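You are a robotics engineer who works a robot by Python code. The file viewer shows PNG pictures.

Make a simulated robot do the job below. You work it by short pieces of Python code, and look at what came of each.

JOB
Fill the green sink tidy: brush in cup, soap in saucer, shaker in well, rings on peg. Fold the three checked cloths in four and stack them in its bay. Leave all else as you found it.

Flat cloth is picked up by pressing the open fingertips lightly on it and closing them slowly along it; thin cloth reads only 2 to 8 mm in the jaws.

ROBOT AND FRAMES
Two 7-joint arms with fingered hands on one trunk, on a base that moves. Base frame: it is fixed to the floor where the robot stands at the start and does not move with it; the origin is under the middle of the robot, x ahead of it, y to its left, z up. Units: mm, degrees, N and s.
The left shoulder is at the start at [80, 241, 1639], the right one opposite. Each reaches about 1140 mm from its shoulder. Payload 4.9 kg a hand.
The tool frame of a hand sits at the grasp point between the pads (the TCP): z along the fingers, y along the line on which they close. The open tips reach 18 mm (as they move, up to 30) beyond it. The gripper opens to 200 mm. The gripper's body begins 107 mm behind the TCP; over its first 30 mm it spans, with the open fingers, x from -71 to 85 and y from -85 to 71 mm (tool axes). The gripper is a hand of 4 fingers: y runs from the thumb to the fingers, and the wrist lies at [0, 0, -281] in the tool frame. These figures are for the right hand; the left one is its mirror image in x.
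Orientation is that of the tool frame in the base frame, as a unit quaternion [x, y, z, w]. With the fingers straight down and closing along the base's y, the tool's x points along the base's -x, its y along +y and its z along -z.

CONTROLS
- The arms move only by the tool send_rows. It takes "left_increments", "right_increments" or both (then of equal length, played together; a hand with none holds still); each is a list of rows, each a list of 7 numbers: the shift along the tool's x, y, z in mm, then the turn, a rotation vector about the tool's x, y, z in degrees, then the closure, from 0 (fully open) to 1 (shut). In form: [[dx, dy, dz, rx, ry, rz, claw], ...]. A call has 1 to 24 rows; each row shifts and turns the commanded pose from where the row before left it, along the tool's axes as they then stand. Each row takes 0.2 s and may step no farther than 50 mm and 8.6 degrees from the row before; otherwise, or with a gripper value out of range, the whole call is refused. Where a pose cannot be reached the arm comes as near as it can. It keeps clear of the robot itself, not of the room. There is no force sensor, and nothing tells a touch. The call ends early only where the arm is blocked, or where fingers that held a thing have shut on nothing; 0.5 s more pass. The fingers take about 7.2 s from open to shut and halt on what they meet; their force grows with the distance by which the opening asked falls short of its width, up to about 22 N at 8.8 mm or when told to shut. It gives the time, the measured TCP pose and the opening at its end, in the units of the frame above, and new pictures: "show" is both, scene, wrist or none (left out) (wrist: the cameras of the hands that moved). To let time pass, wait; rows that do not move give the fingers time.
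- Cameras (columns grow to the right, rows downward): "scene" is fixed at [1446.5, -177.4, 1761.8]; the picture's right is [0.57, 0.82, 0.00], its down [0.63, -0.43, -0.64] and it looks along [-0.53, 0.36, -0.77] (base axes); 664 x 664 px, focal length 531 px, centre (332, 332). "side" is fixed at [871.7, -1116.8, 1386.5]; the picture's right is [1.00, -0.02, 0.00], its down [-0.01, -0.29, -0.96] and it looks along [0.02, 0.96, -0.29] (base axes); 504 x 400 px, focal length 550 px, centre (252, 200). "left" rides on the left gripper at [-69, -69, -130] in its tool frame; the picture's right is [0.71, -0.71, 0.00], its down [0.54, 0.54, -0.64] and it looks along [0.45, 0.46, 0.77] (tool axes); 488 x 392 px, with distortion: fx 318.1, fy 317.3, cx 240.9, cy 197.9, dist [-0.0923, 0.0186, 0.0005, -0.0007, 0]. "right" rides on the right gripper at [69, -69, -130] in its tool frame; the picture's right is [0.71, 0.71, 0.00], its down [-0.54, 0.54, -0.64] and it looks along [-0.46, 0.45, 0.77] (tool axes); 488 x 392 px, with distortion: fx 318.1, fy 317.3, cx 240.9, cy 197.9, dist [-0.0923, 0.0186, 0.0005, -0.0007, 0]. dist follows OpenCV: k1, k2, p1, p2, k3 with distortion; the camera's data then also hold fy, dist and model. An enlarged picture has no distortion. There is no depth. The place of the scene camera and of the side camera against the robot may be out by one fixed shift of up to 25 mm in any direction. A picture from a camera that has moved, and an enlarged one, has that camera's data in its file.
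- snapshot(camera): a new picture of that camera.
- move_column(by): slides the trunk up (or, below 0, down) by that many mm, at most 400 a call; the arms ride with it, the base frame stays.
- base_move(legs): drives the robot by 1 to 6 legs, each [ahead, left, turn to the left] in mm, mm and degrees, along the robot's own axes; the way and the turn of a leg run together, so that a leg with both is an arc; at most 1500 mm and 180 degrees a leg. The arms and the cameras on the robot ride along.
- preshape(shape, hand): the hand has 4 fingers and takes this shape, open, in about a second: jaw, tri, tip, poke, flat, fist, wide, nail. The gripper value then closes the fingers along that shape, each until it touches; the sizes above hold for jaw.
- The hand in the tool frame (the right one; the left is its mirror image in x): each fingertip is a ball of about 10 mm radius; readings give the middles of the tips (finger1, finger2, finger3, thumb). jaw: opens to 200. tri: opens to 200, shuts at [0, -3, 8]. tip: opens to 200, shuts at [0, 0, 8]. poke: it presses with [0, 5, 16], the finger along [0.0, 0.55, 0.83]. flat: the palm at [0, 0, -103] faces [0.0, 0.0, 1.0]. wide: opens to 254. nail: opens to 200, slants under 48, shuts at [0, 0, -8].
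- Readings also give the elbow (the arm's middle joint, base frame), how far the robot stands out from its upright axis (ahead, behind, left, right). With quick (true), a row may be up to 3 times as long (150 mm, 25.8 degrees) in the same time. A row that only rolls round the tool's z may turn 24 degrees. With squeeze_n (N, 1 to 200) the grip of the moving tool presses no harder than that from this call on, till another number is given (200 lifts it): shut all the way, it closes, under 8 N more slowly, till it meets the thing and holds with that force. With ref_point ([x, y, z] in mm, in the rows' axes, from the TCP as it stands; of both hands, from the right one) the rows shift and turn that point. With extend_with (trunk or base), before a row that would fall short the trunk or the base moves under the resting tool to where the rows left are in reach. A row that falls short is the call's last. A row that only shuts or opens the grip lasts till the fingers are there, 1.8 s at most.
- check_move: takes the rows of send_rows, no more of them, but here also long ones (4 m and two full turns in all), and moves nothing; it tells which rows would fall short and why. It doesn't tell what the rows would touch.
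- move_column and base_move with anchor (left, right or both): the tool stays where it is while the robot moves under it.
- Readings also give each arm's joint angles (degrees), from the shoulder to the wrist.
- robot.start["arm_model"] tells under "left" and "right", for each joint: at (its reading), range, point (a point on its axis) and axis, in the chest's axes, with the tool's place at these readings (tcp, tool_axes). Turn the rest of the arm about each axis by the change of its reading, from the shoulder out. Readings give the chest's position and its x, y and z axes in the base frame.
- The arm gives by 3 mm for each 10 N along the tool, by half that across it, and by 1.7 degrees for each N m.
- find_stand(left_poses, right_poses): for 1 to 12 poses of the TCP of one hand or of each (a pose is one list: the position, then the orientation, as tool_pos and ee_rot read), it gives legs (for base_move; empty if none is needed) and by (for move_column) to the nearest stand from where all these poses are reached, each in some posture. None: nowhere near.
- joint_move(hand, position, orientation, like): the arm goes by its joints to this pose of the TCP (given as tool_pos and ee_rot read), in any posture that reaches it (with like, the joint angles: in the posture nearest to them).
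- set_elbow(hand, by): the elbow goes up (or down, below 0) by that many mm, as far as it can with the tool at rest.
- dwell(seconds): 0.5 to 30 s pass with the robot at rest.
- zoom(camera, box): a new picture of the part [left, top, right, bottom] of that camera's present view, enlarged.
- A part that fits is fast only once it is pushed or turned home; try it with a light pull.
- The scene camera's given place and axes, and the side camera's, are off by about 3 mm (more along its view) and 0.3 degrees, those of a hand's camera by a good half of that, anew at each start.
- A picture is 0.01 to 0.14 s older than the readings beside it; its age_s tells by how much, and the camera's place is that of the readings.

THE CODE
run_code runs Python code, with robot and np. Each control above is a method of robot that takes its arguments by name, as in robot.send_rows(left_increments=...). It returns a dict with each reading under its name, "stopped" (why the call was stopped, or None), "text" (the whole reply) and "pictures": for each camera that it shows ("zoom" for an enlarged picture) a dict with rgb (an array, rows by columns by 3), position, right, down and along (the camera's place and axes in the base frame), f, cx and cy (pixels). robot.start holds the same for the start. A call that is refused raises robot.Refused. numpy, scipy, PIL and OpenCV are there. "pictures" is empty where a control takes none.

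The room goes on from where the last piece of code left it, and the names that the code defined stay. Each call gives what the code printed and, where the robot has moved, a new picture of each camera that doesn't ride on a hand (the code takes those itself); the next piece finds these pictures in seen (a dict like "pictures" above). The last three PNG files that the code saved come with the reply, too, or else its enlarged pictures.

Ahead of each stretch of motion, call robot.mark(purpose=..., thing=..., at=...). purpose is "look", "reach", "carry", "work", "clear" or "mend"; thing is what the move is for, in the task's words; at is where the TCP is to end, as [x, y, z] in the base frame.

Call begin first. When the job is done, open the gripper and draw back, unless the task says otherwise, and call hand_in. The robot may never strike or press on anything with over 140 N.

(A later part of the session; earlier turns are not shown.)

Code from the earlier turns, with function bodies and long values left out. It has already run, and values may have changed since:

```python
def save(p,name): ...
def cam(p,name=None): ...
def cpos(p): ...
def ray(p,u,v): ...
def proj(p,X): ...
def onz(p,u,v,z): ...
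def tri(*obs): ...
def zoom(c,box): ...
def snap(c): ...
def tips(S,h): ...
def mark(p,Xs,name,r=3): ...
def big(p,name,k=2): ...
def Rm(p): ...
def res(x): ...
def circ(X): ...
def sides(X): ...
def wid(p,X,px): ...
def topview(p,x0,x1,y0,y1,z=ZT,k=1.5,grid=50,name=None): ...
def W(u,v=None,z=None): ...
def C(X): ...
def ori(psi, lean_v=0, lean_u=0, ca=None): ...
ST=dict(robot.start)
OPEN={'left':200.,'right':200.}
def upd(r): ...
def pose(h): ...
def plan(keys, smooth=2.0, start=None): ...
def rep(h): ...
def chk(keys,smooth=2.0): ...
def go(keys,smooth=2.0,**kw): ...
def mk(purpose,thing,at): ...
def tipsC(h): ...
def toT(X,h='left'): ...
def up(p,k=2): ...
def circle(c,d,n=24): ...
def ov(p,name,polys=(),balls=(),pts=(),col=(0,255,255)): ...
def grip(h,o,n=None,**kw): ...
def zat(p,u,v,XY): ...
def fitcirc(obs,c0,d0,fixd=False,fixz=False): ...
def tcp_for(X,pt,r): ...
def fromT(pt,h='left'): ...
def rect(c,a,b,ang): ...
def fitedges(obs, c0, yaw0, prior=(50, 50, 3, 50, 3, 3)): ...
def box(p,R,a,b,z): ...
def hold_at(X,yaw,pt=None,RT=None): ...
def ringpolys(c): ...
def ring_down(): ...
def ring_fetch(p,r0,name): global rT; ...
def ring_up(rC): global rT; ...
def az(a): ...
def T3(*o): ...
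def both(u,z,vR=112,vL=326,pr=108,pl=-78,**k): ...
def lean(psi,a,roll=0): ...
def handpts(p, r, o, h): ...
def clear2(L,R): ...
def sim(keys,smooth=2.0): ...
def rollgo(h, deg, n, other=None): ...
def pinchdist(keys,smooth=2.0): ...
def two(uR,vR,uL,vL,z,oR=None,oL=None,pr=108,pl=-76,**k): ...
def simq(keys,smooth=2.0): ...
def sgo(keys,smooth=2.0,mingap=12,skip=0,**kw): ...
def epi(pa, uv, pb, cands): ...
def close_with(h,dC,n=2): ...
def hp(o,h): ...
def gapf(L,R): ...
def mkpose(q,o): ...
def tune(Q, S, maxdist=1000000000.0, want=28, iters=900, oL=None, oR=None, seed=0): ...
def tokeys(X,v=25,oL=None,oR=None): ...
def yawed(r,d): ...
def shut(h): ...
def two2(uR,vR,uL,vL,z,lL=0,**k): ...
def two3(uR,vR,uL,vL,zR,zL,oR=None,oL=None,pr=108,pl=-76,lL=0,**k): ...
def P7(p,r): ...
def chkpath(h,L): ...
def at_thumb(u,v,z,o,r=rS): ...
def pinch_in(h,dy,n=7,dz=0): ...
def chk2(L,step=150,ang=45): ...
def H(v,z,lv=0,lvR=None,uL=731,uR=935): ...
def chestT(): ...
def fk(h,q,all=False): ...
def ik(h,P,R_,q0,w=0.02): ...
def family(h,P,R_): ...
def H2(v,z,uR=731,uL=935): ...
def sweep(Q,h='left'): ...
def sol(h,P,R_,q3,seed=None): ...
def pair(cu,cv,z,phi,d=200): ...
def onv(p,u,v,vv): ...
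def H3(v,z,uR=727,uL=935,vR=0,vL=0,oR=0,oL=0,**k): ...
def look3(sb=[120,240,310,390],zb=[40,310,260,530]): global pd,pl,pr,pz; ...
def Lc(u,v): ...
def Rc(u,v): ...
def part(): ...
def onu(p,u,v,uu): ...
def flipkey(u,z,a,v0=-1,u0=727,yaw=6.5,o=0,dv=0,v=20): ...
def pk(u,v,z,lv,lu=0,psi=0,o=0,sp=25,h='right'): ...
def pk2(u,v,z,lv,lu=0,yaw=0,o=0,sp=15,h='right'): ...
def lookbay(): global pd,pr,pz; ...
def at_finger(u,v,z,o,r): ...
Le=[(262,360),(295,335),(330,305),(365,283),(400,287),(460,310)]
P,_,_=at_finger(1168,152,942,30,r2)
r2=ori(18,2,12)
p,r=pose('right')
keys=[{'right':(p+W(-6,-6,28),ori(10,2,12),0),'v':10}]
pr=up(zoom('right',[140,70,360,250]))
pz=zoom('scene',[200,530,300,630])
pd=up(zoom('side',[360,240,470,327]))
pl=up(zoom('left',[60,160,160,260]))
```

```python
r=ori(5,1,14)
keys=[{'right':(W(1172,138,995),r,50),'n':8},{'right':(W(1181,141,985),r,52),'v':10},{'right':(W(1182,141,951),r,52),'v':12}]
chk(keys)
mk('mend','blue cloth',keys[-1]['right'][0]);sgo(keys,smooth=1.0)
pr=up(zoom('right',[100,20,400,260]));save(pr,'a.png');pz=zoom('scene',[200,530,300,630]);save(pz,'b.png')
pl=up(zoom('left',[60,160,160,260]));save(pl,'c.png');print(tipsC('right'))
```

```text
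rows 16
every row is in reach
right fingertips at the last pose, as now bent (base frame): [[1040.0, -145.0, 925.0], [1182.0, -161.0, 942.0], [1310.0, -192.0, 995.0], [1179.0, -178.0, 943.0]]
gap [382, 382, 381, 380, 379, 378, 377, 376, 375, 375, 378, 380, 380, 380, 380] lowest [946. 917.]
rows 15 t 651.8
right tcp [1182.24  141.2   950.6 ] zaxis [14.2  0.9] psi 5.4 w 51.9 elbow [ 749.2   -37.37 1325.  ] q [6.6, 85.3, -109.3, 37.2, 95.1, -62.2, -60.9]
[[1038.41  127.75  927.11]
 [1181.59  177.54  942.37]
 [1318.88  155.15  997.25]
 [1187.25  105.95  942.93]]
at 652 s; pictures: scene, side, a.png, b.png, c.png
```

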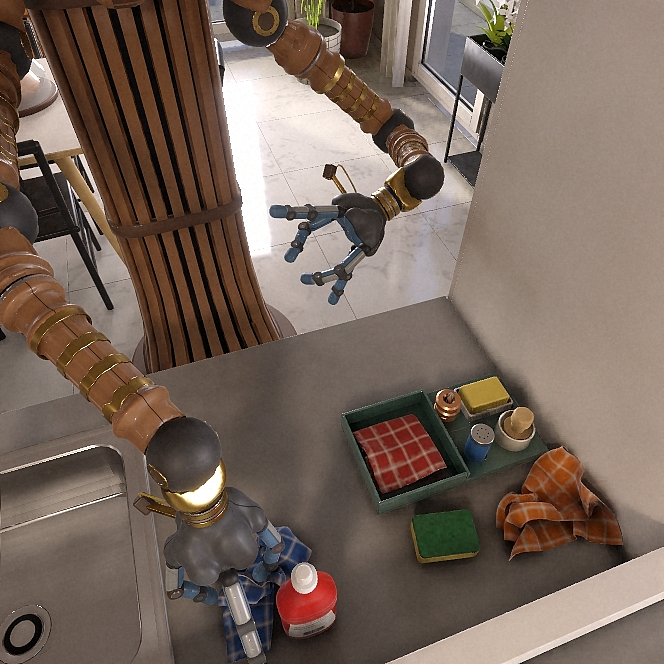

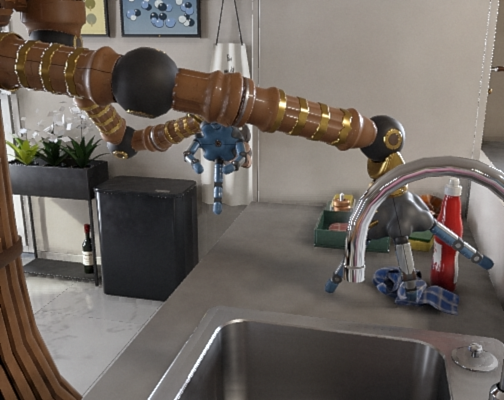

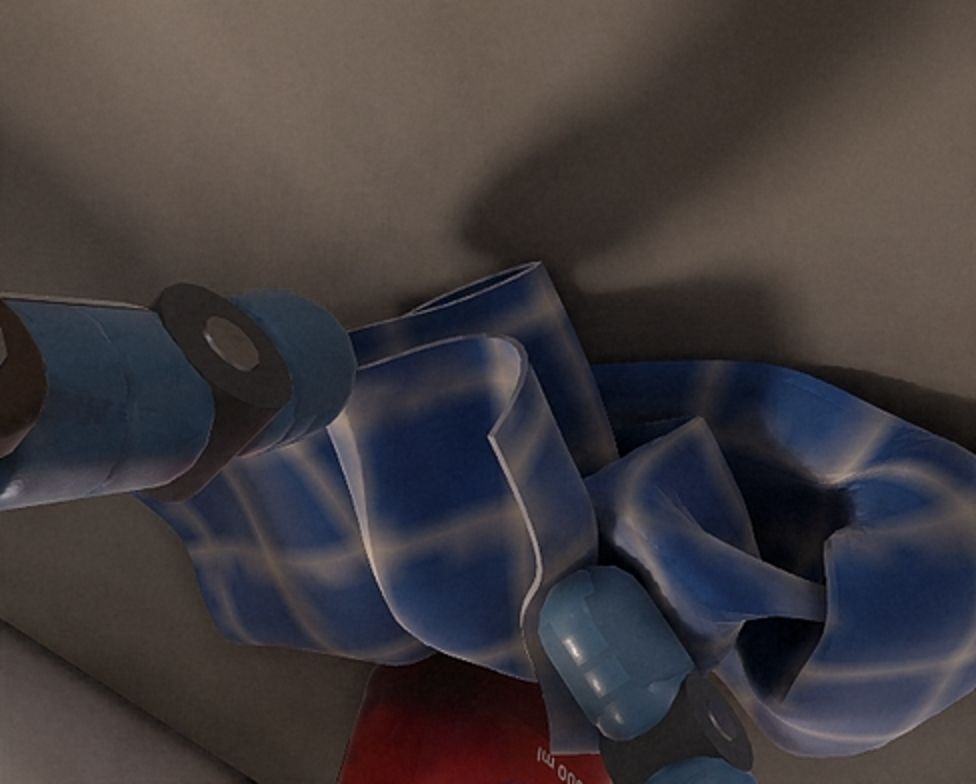

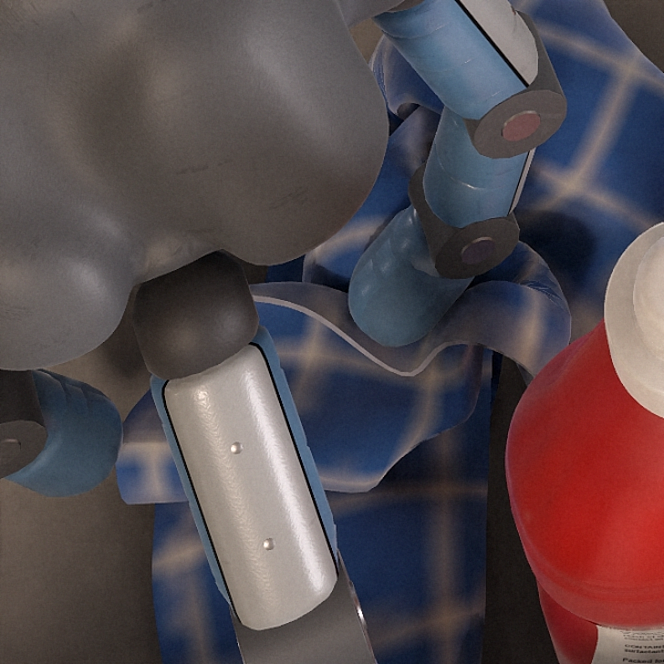

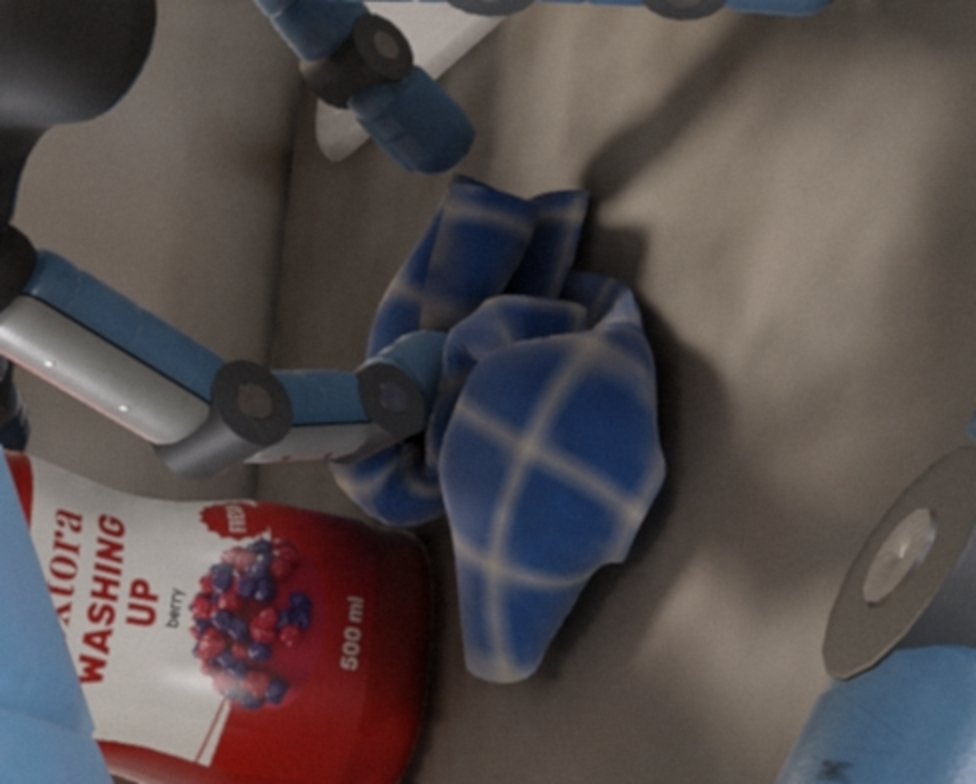

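```python
K=T3((pr,491,436),(pl,460,177))
r=ori(9,1,13)
keys=[{'right':(W(1170,141,951),r,46),'v':5},{'right':(W(1168,139,949),r,22),'v':5}]
mk('reach','blue cloth corner',keys[-1]['right'][0]);sgo(keys,smooth=1.0)
pr=up(zoom('right',[140,70,360,250]));save(pr,'a.png');pz=zoom('scene',[200,530,300,630]);save(pz,'b.png')
pl=up(zoom('left',[60,160,160,260]));save(pl,'c.png');print(tipsC('right'))
```

```text
[1164.64  128.19  946.01] [3.1, 3.1]
gap [378, 376, 374, 374, 374, 373, 373, 373] lowest [946. 906.]
rows 8 t 654.8
right tcp [1168.07  138.44  949.8 ] zaxis [13.3  1. ] psi 8.4 w 22.2 elbow [ 749.29  -57.01 1330.  ] q [9.1, 86.0, -109.4, 42.5, 94.2, -62.6, -61.4]
[[1024.84  117.06  928.67]
 [1166.69  159.03  942.03]
 [1305.7   158.71  996.41]
 [1172.68  117.27  943.11]]
at 655 s; pictures: scene, side, a.png, b.png, c.png
```

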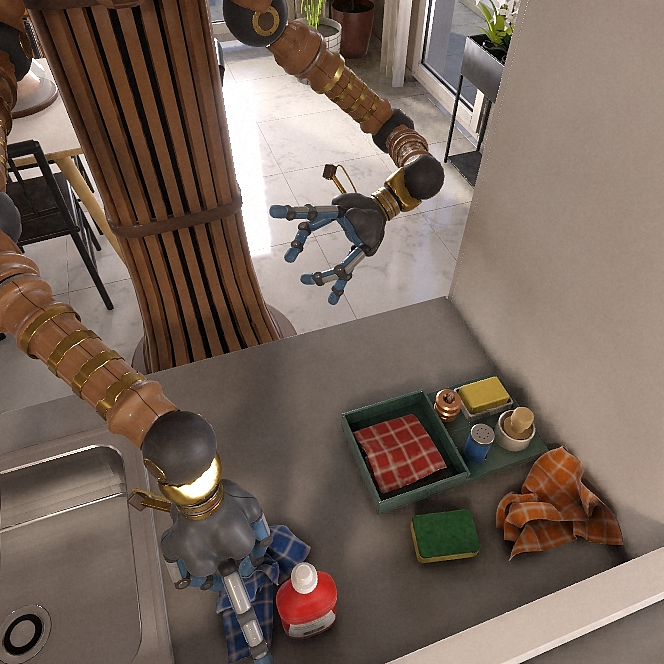

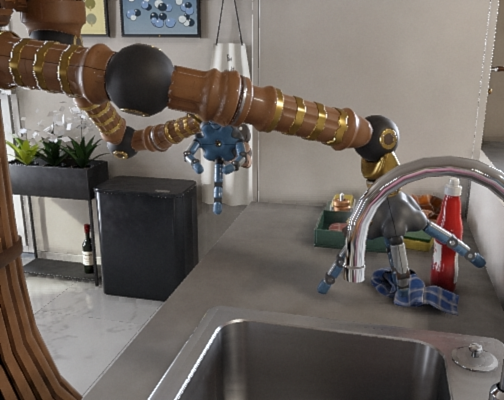

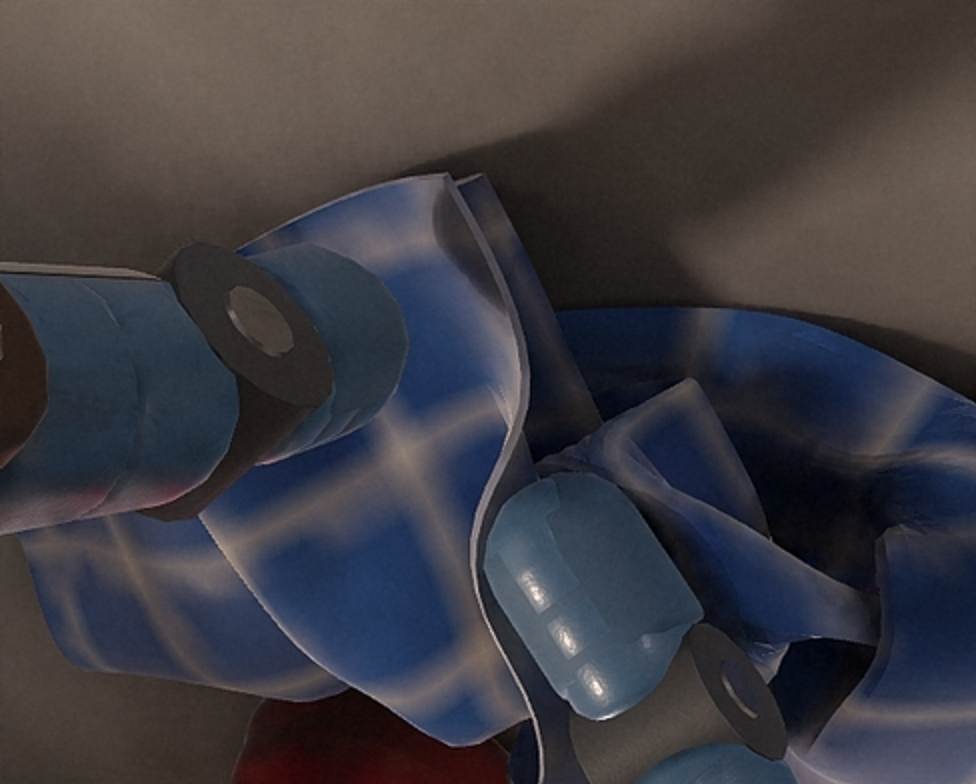

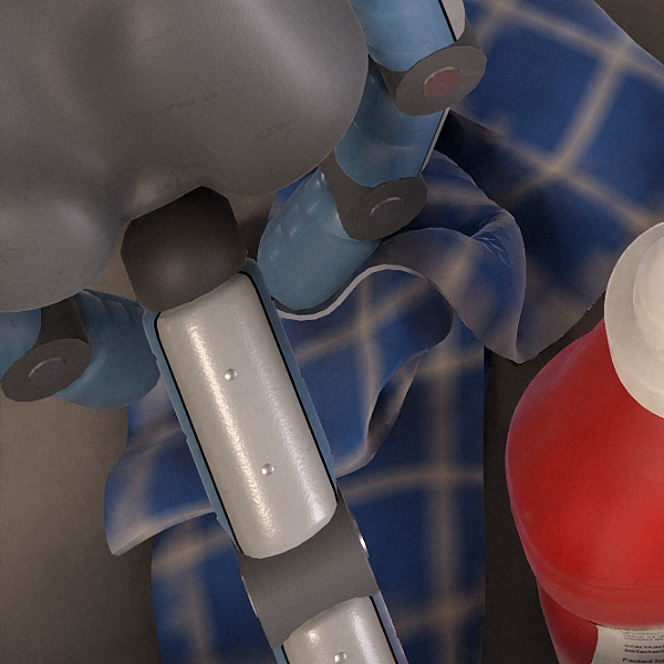

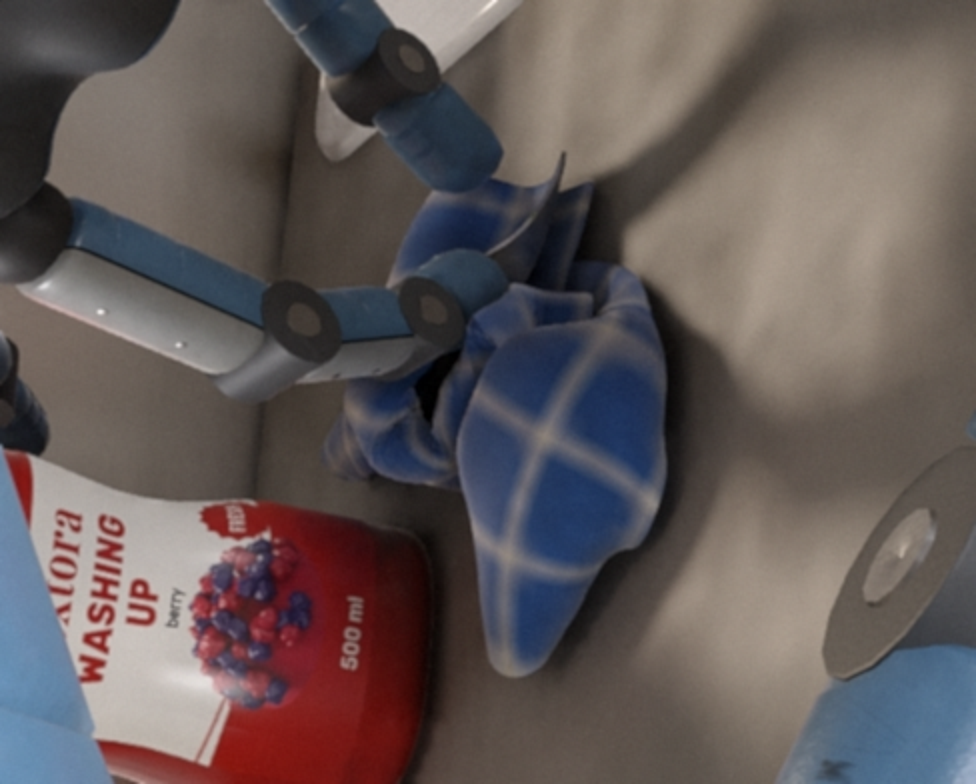

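```python
mk('reach','blue cloth',pose('right')[0]+pose('right')[1].apply([0,5,4]))
pinch_in('right',5,4,4)
p,r=pose('right')
keys=[{'right':(p+W(-14,-12,36),ori(6,2,12),0),'v':12}]
mk('carry','blue cloth',keys[-1]['right'][0]);sgo(keys,smooth=1.0)
pr=up(zoom('right',[100,20,400,260]));save(pr,'a.png')
pd=up(zoom('side',[350,230,470,327]));save(pd,'c.png');print(tipsC('right'))
```

```text
pinch None 656.5 0.0 [[137.6, 0.3, -7.2], [-0.2, 4.6, 10.8], [-137.9, 0.3, -7.1], [0.1, -7.2, 9.4]]
right tcp [1167.9   142.95  945.3 ] zaxis [13.3  1. ] psi 8.4 w 0.0 elbow [ 748.96  -51.92 1326.  ] q [8.4, 85.5, -109.2, 41.7, 94.0, -62.5, -61.5]
gap [370, 370, 371, 372, 373] lowest [946. 907.]
rows 5 t 658.8
right tcp [1153.46  131.93  981.3 ] zaxis [11.8  2. ] psi 6.4 w 0.0 elbow [ 748.81  -86.13 1355.  ] q [12.7, 88.9, -108.8, 49.1, 95.6, -64.6, -57.3]
[[1024.48  118.1   957.19]
 [1153.97  141.05  972.22]
 [1281.2   146.06 1011.09]
 [1155.72  125.12  974.17]]
at 659 s; pictures: scene, side, a.png, c.png
```

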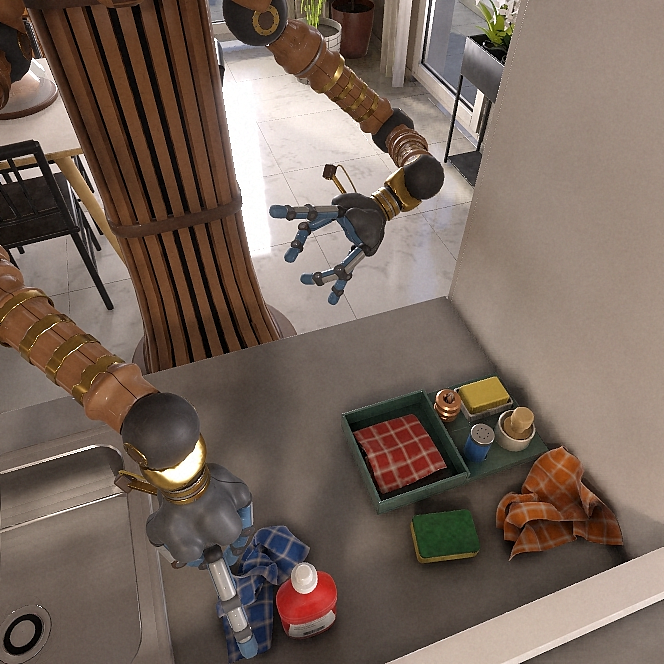

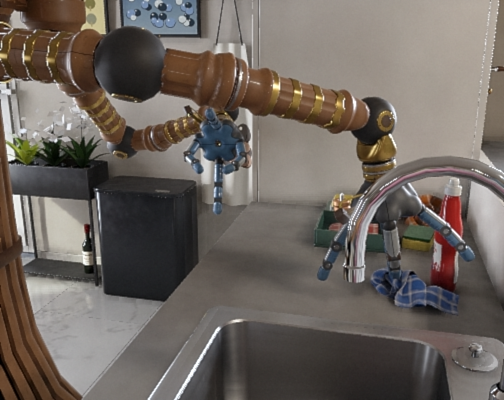

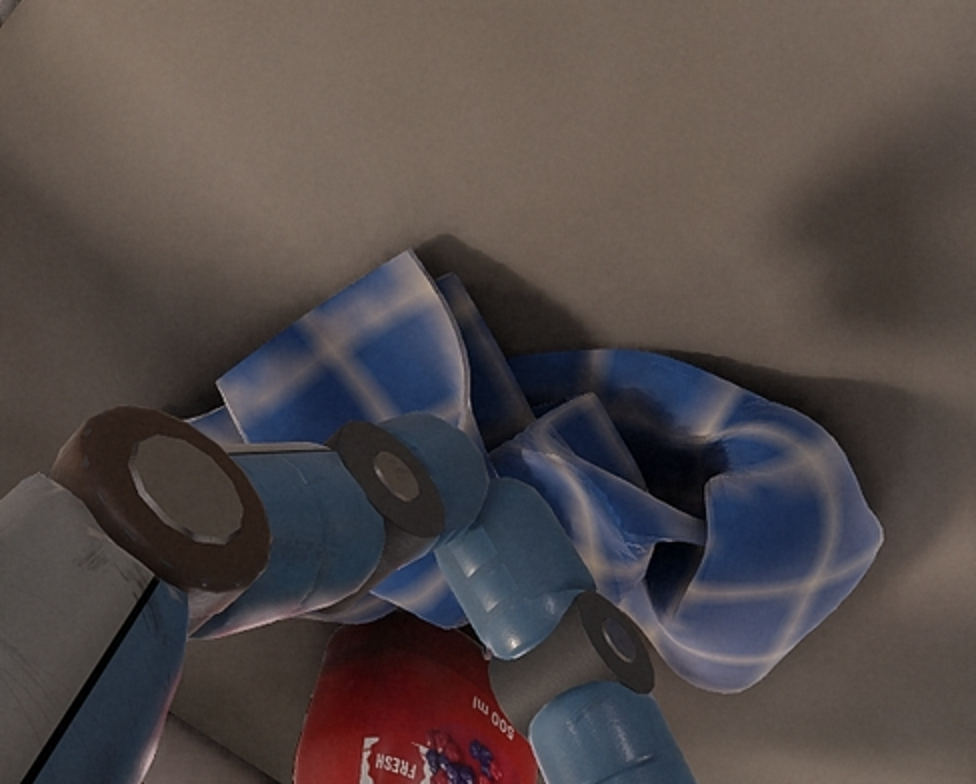

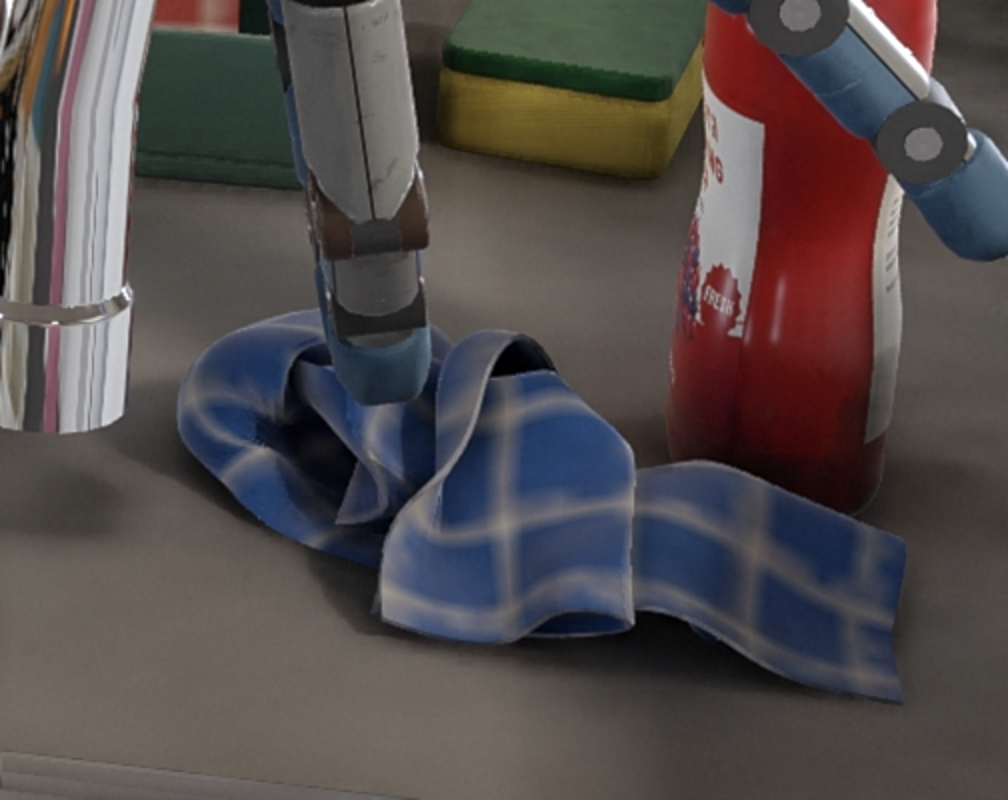

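```python
pz=zoom('scene',[235,505,325,595]);save(pz,'b.png')
pl=up(zoom('left',[60,160,160,260]));save(pl,'c.png')
T3((pr,883,540),(pd,181,410))
for uv in[(300,150),(400,150),(500,250),(560,370),(400,400)]: print(uv,[np.round(C(onz(pz,*uv,z))) for z in(920,950)])
```

```text
[1114.66  244.3   904.66] [4.4, 4.4]
(300, 150) [array([1110.,  219.,  920.]), array([1122.,  218.,  950.])]
(400, 150) [array([1118.,  239.,  920.]), array([1129.,  238.,  950.])]
(500, 250) [array([1145.,  254.,  920.]), array([1155.,  252.,  950.])]
(560, 370) [array([1173.,  258.,  920.]), array([1182.,  256.,  950.])]
(400, 400) [array([1168.,  225.,  920.]), array([1177.,  224.,  950.])]
at 659 s; pictures: b.png, c.png
```

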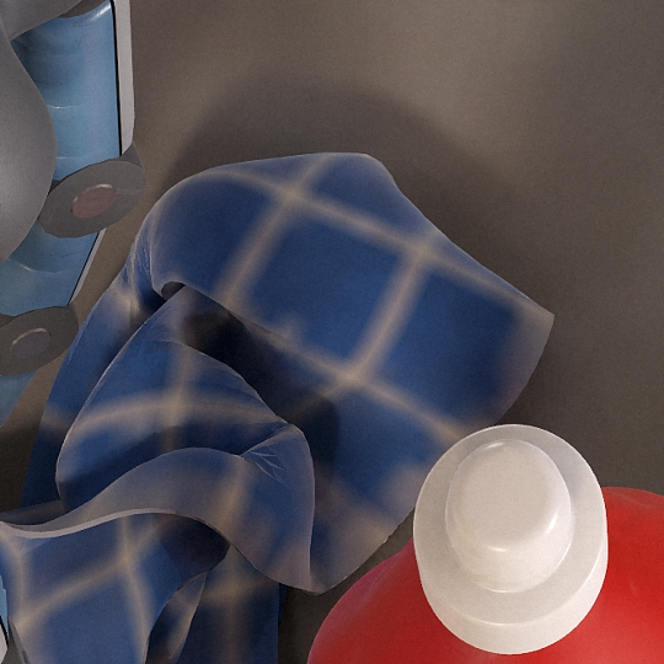

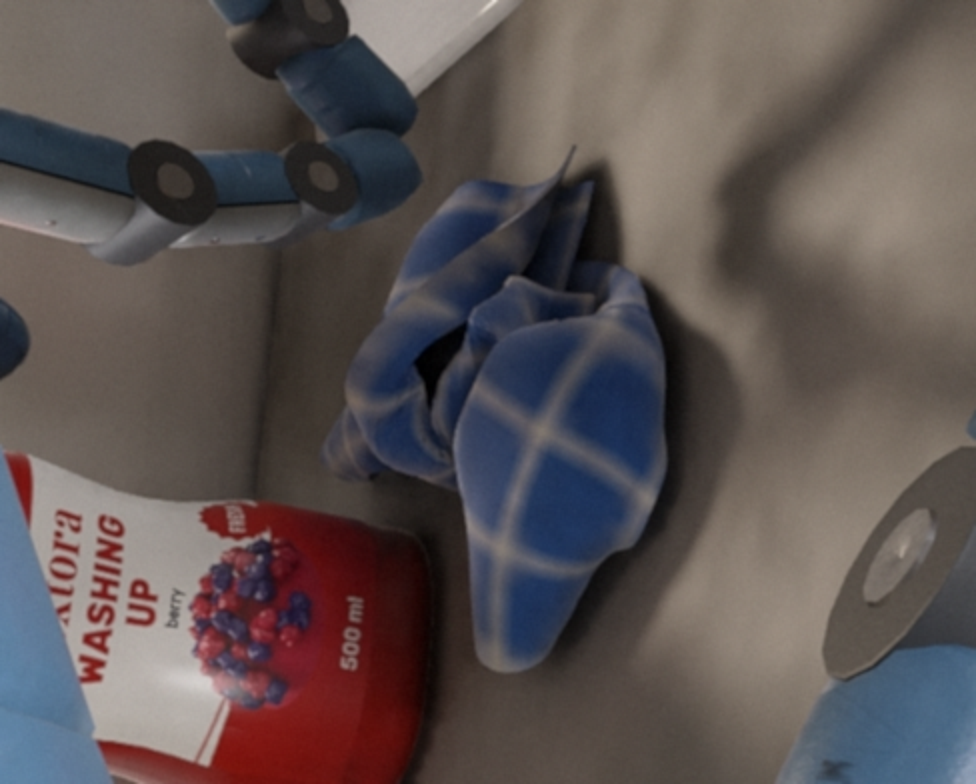

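```python
T3((pz,292,197),(pl,540,433));T3((pz,422,250),(pl,497,550));T3((pz,553,316),(pl,505,668));T3((pz,230,300),(pl,470,385));T3((pz,325,158),(pl,645,495))
r=ori(-32,6,10)
for P in [W(1137,222,990),W(1139,223,940)]:
    print([np.round(C(P+r.apply(x))) for x in([0,-40,8],[0,40,8],[0,82,-42],[-146,0,-13],[146,0,-13],[0,0,-145])])
chkpath('right',[(W(1120,170,1020),ori(-15,4,10)),(W(1137,222,990),r),(W(1139,223,940),r)])
```

```text
[1125.95  213.69  938.08] [0.7, 0.7]
[1145.15  236.42  937.09] [0.8, 0.8]
[1162.79  258.6   924.37] [1.3, 1.3]
[1144.93  195.78  946.43] [1.0, 1.0]
[1113.97  225.95  917.14] [2.5, 2.5]
[array([1118.,  189.,  975.]), array([1159.,  256.,  989.]), array([1172.,  286., 1046.]), array([1257.,  143., 1016.]), array([1012.,  299.,  989.]), array([1112.,  207., 1132.])]
[array([1120.,  190.,  925.]), array([1161.,  257.,  939.]), array([1174.,  287.,  996.]), array([1259.,  144.,  966.]), array([1014.,  300.,  939.]), array([1114.,  208., 1082.])]
3 every row is in reach
at 659 s; pictures: scene, side
```

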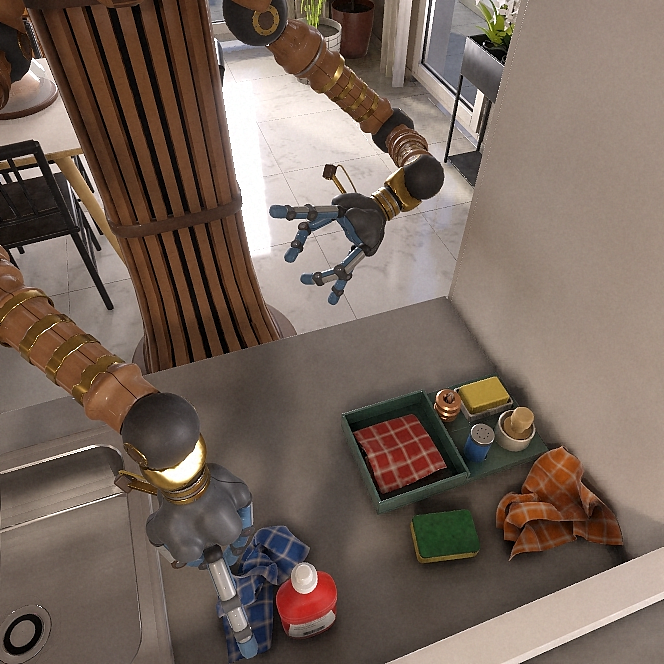

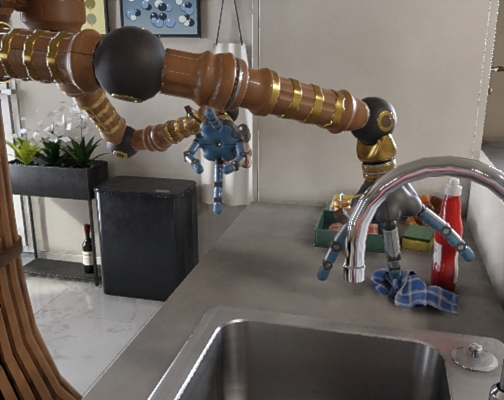

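```python
r=ori(-36,2,8)
keys=[{'right':(W(1135,160,1000),ori(-18,2,10),36)},{'right':(W(1131,214,992),r,70)},{'right':(W(1133,219,937),r,80),'v':16}]
chk(keys)
mk('mend','blue cloth',keys[-1]['right'][0]);sgo(keys)
pr=up(snap('right'));save(pr,'a.png')
pl=up(zoom('left',[50,160,170,280]));save(pl,'c.png');print(tipsC('right'))
```

```text
rows 18
every row is in reach
right fingertips at the last pose, as now bent (base frame): [[1069.0, 21.0, 928.0], [1160.0, -76.0, 929.0], [1233.0, -185.0, 953.0], [1147.0, -86.0, 930.0]]
gap [370, 361, 348, 336, 324, 314, 304, 295, 288, 282, 276, 271, 267, 267, 273, 280, 286, 288] lowest [946. 914.]
rows 18 t 663.0
right tcp [1133.87  218.93  937.2 ] zaxis [8.1 2.1] psi -35.7 w 80.0 elbow [ 746.06    5.27 1317.  ] q [1.1, 84.2, -108.2, 36.1, 97.9, -66.9, -16.6]
[[1015.41  304.83  937.19]
 [1163.79  259.91  935.3 ]
 [1249.08  132.2   963.5 ]
 [1105.32  178.81  924.06]]
at 663 s; pictures: scene, side, a.png, c.png
```

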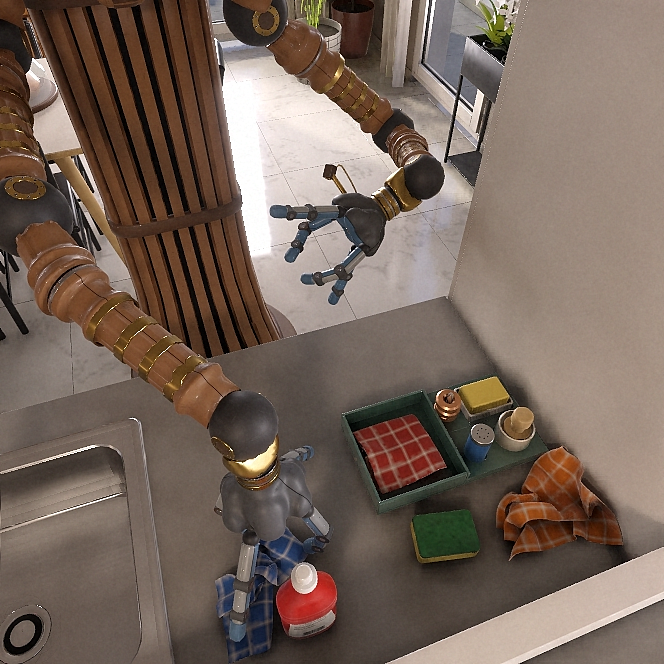

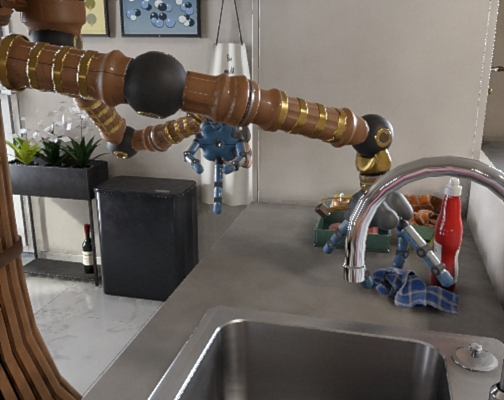

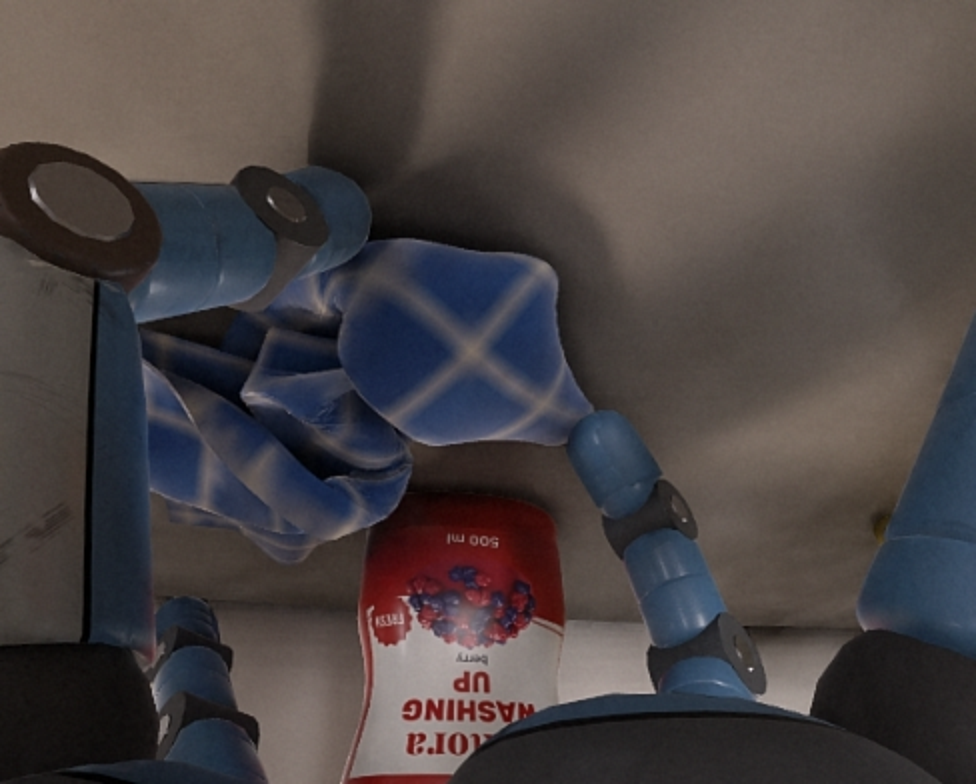

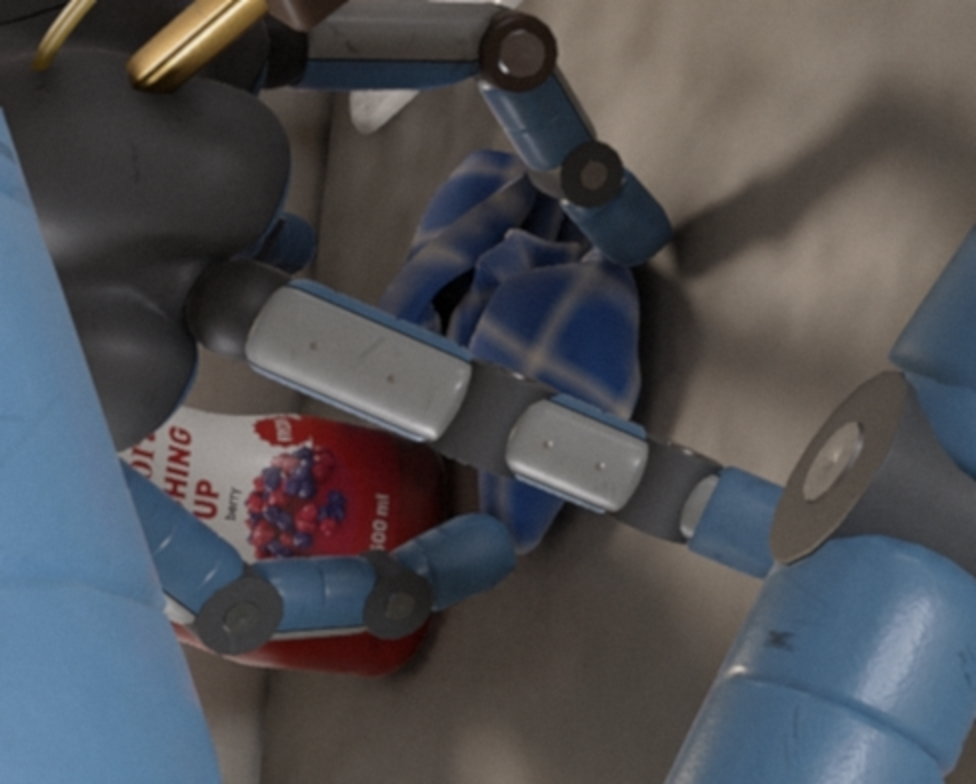

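```python
p,r=pose('right')
mk('reach','blue cloth',p+W(3,-6,-2))
rows=[[*map(float,r.inv().apply(W(3,-6,-2))/4),0,0,0,1.0]]*4+[[0,0,0,0,0,0,1.0]]*2
upd(robot.send_rows(right_increments=rows));OPEN['right']=0
print(ST['right_grip_width'],ST['right_fingertips'],ST['clock'])
if ST['right_grip_width']>6:
    upd(robot.send_rows(right_increments=[[0,0,0,0,0,0,1.0]]));print(ST['right_grip_width'],ST['right_fingertips'],ST['clock'])
pr=up(snap('right'));save(pr,'a.png')
pl=up(zoom('left',[50,160,170,280]));save(pl,'c.png');print(tipsC('right'))
```

```text
37.4 [[145.7, 0.7, -13.5], [-0.5, 30.1, 7.8], [-146.0, -0.3, -13.0], [-0.1, -28.5, 8.1]] 664.6
4.7 [[145.7, 0.7, -13.5], [0.6, 12.3, 8.9], [-146.0, -0.3, -13.0], [-0.2, -12.7, 8.2]] 665.5
[[1017.72  299.34  935.43]
 [1144.09  224.04  928.23]
 [1251.32  126.71  962.26]
 [1130.15  203.37  926.17]]
at 666 s; pictures: scene, side, a.png, c.png
```

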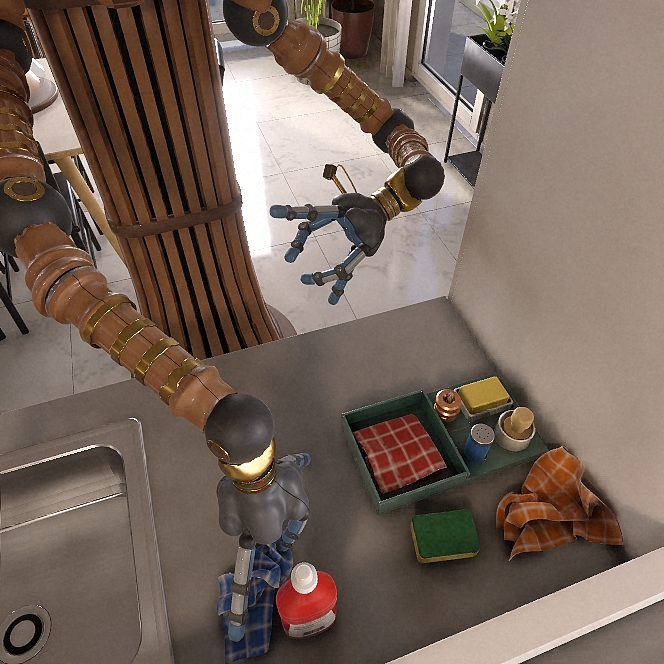

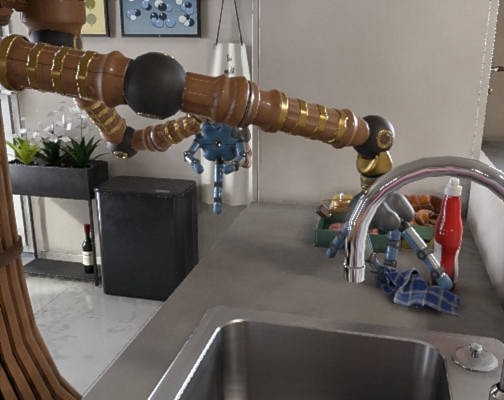

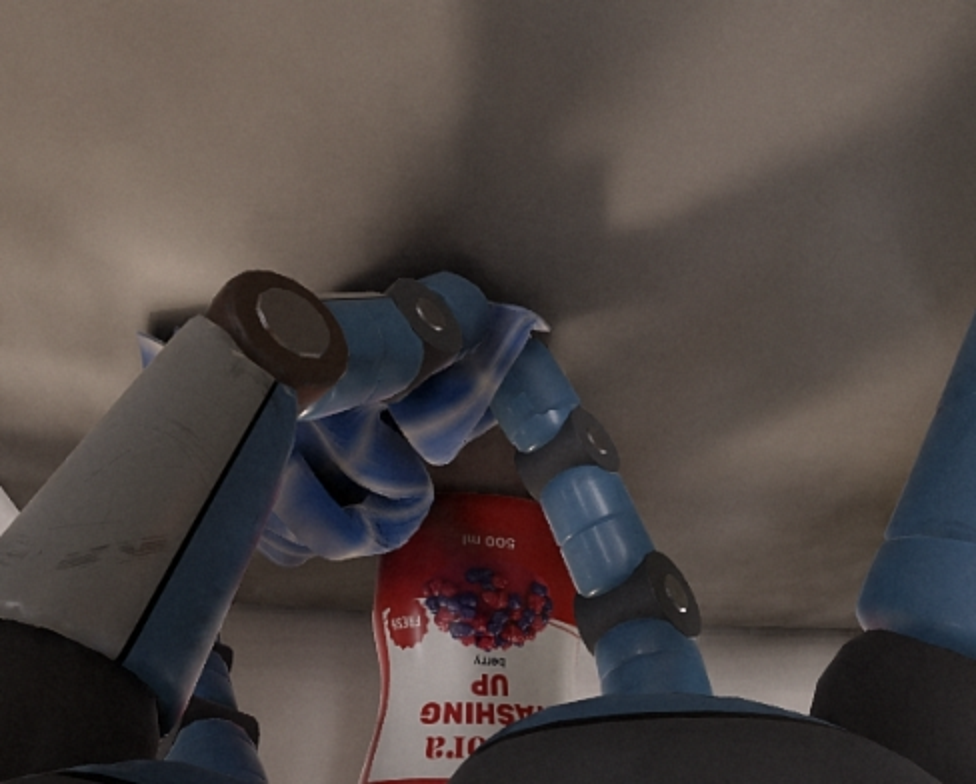

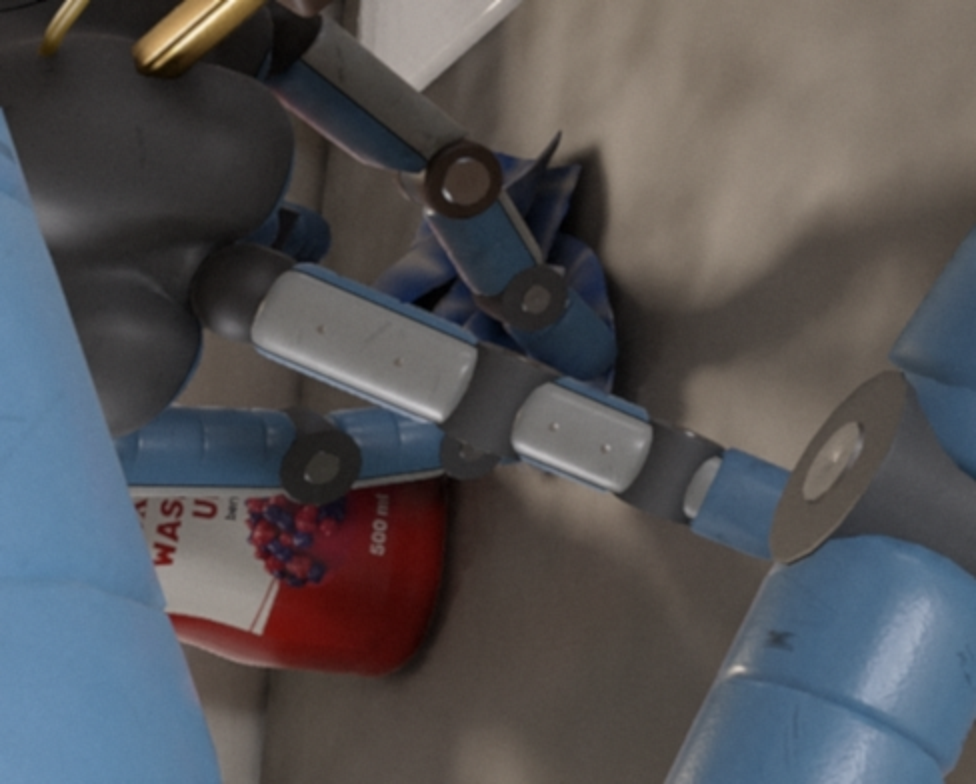

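```python
upd(robot.dwell(seconds=0.8));print(ST['right_grip_width'],ST['right_fingertips'])
keys=[{'right':(W(1122,200,975),ori(-36,2,8),0),'v':14},{'right':(W(1085,160,1050),ori(-25,2,6),0),'v':24}]
mk('carry','blue cloth',W(900,90,1310));sgo(keys)
pr=up(snap('right'));save(pr,'a.png');print(ST['right_fingertips'])
```

```text
0.0 [[120.0, -0.6, 4.5], [0.0, 8.5, 13.2], [-119.5, 0.2, 5.0], [-0.6, -10.1, 11.8]]
gap [304, 302, 301, 301, 296, 287, 280, 276, 276] lowest [946. 911.]
rows 9 t 669.5
right tcp [1085.47  158.85 1049.7 ] zaxis [5.9 2. ] psi -25.0 w 0.0 elbow [ 744.91 -114.09 1411.  ] q [16.4, 96.1, -107.6, 63.1, 100.6, -71.6, -17.8]
[[115.9, 0.6, 6.0], [-1.1, 9.7, 11.9], [-116.3, -0.1, 6.0], [-0.6, -10.1, 11.8]]
at 670 s; pictures: scene, side, a.png
```

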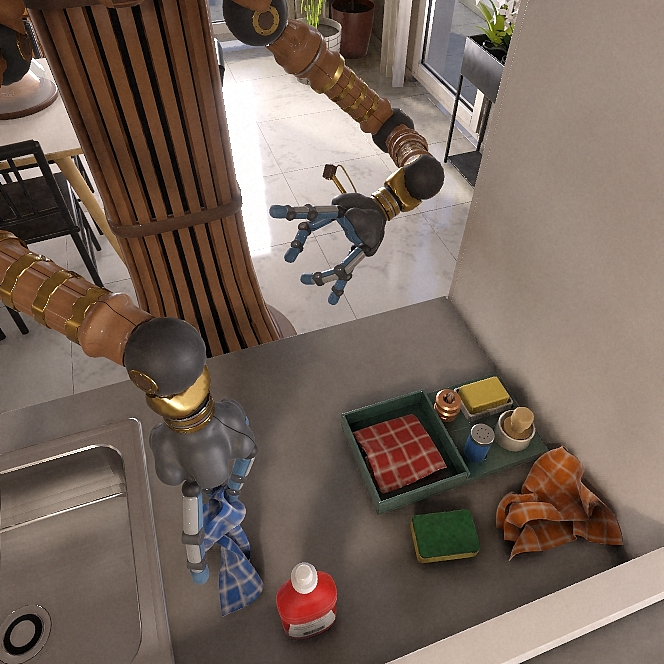

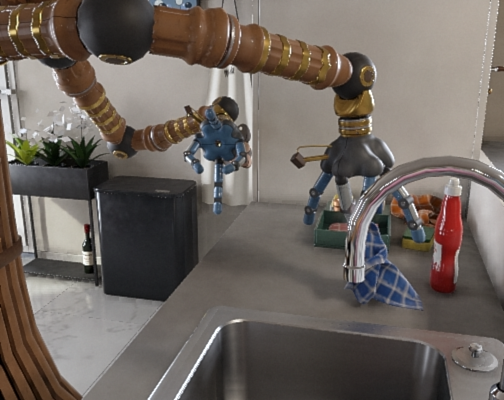

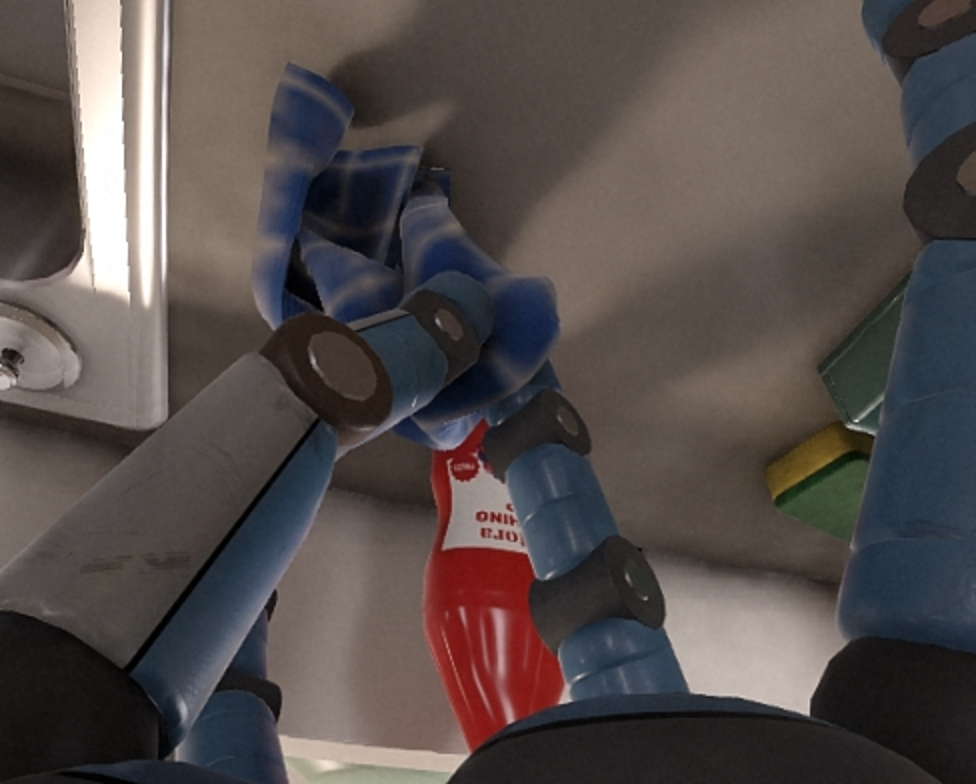

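```python
keys=[{'right':(W(1030,130,1160),ori(0,0,3),0),'v':28},{'right':(W(950,100,1265),ori(35),0),'left':(W(790,370,1105),lean(-81,72),44),'v':28},{'right':(W(900,90,1310),ori(60),0),'left':(W(860,340,1115),lean(-82,80),44),'v':20}]
chk(keys)
mk('carry','blue cloth',keys[-1]['right'][0]);sgo(keys)
def lookhang(h='left'):
    global pz,pd,ph
    pz=zoom('scene',[50,250,260,460]);pd=up(zoom('side',[150,80,380,262]));ph=up(snap(h))
    save(pz,'a.png');save(pd,'b.png');save(ph,'c.png')
lookhang()
```

```text
rows 16
every row is in reach
left fingertips at the last pose, as now bent (base frame): [[916.0, 92.0, 1259.0], [949.0, 94.0, 1114.0], [923.0, 143.0, 974.0], [887.0, 101.0, 1114.0]]
right fingertips at the last pose, as now bent (base frame): [[810.0, -227.0, 1304.0], [887.0, -138.0, 1298.0], [975.0, -63.0, 1304.0], [899.0, -152.0, 1298.0]]
gap [274, 271, 271, 275, 281, 275, 270, 250, 227, 210, 198, 190, 187, 179, 158, 151] lowest [ 946. 1030.]
rows 16 t 674.4
left tcp [ 859.85  339.41 1115.9 ] zaxis [  7.8 -77.5] psi -82.1 w 43.7 elbow [ 434.32  728.22 1062.  ] q [68.1, 44.5, -77.4, 103.3, 116.5, -66.8, 24.6]
right tcp [ 899.61   91.35 1310.  ] zaxis [ 0.2 -0.1] psi 59.9 w 0.0 elbow [ 669.06 -248.29 1531.  ] q [37.0, 109.7, -81.5, 94.3, 110.1, -96.5, -88.0]
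at 675 s; pictures: scene, side, a.png, b.png, c.png
```

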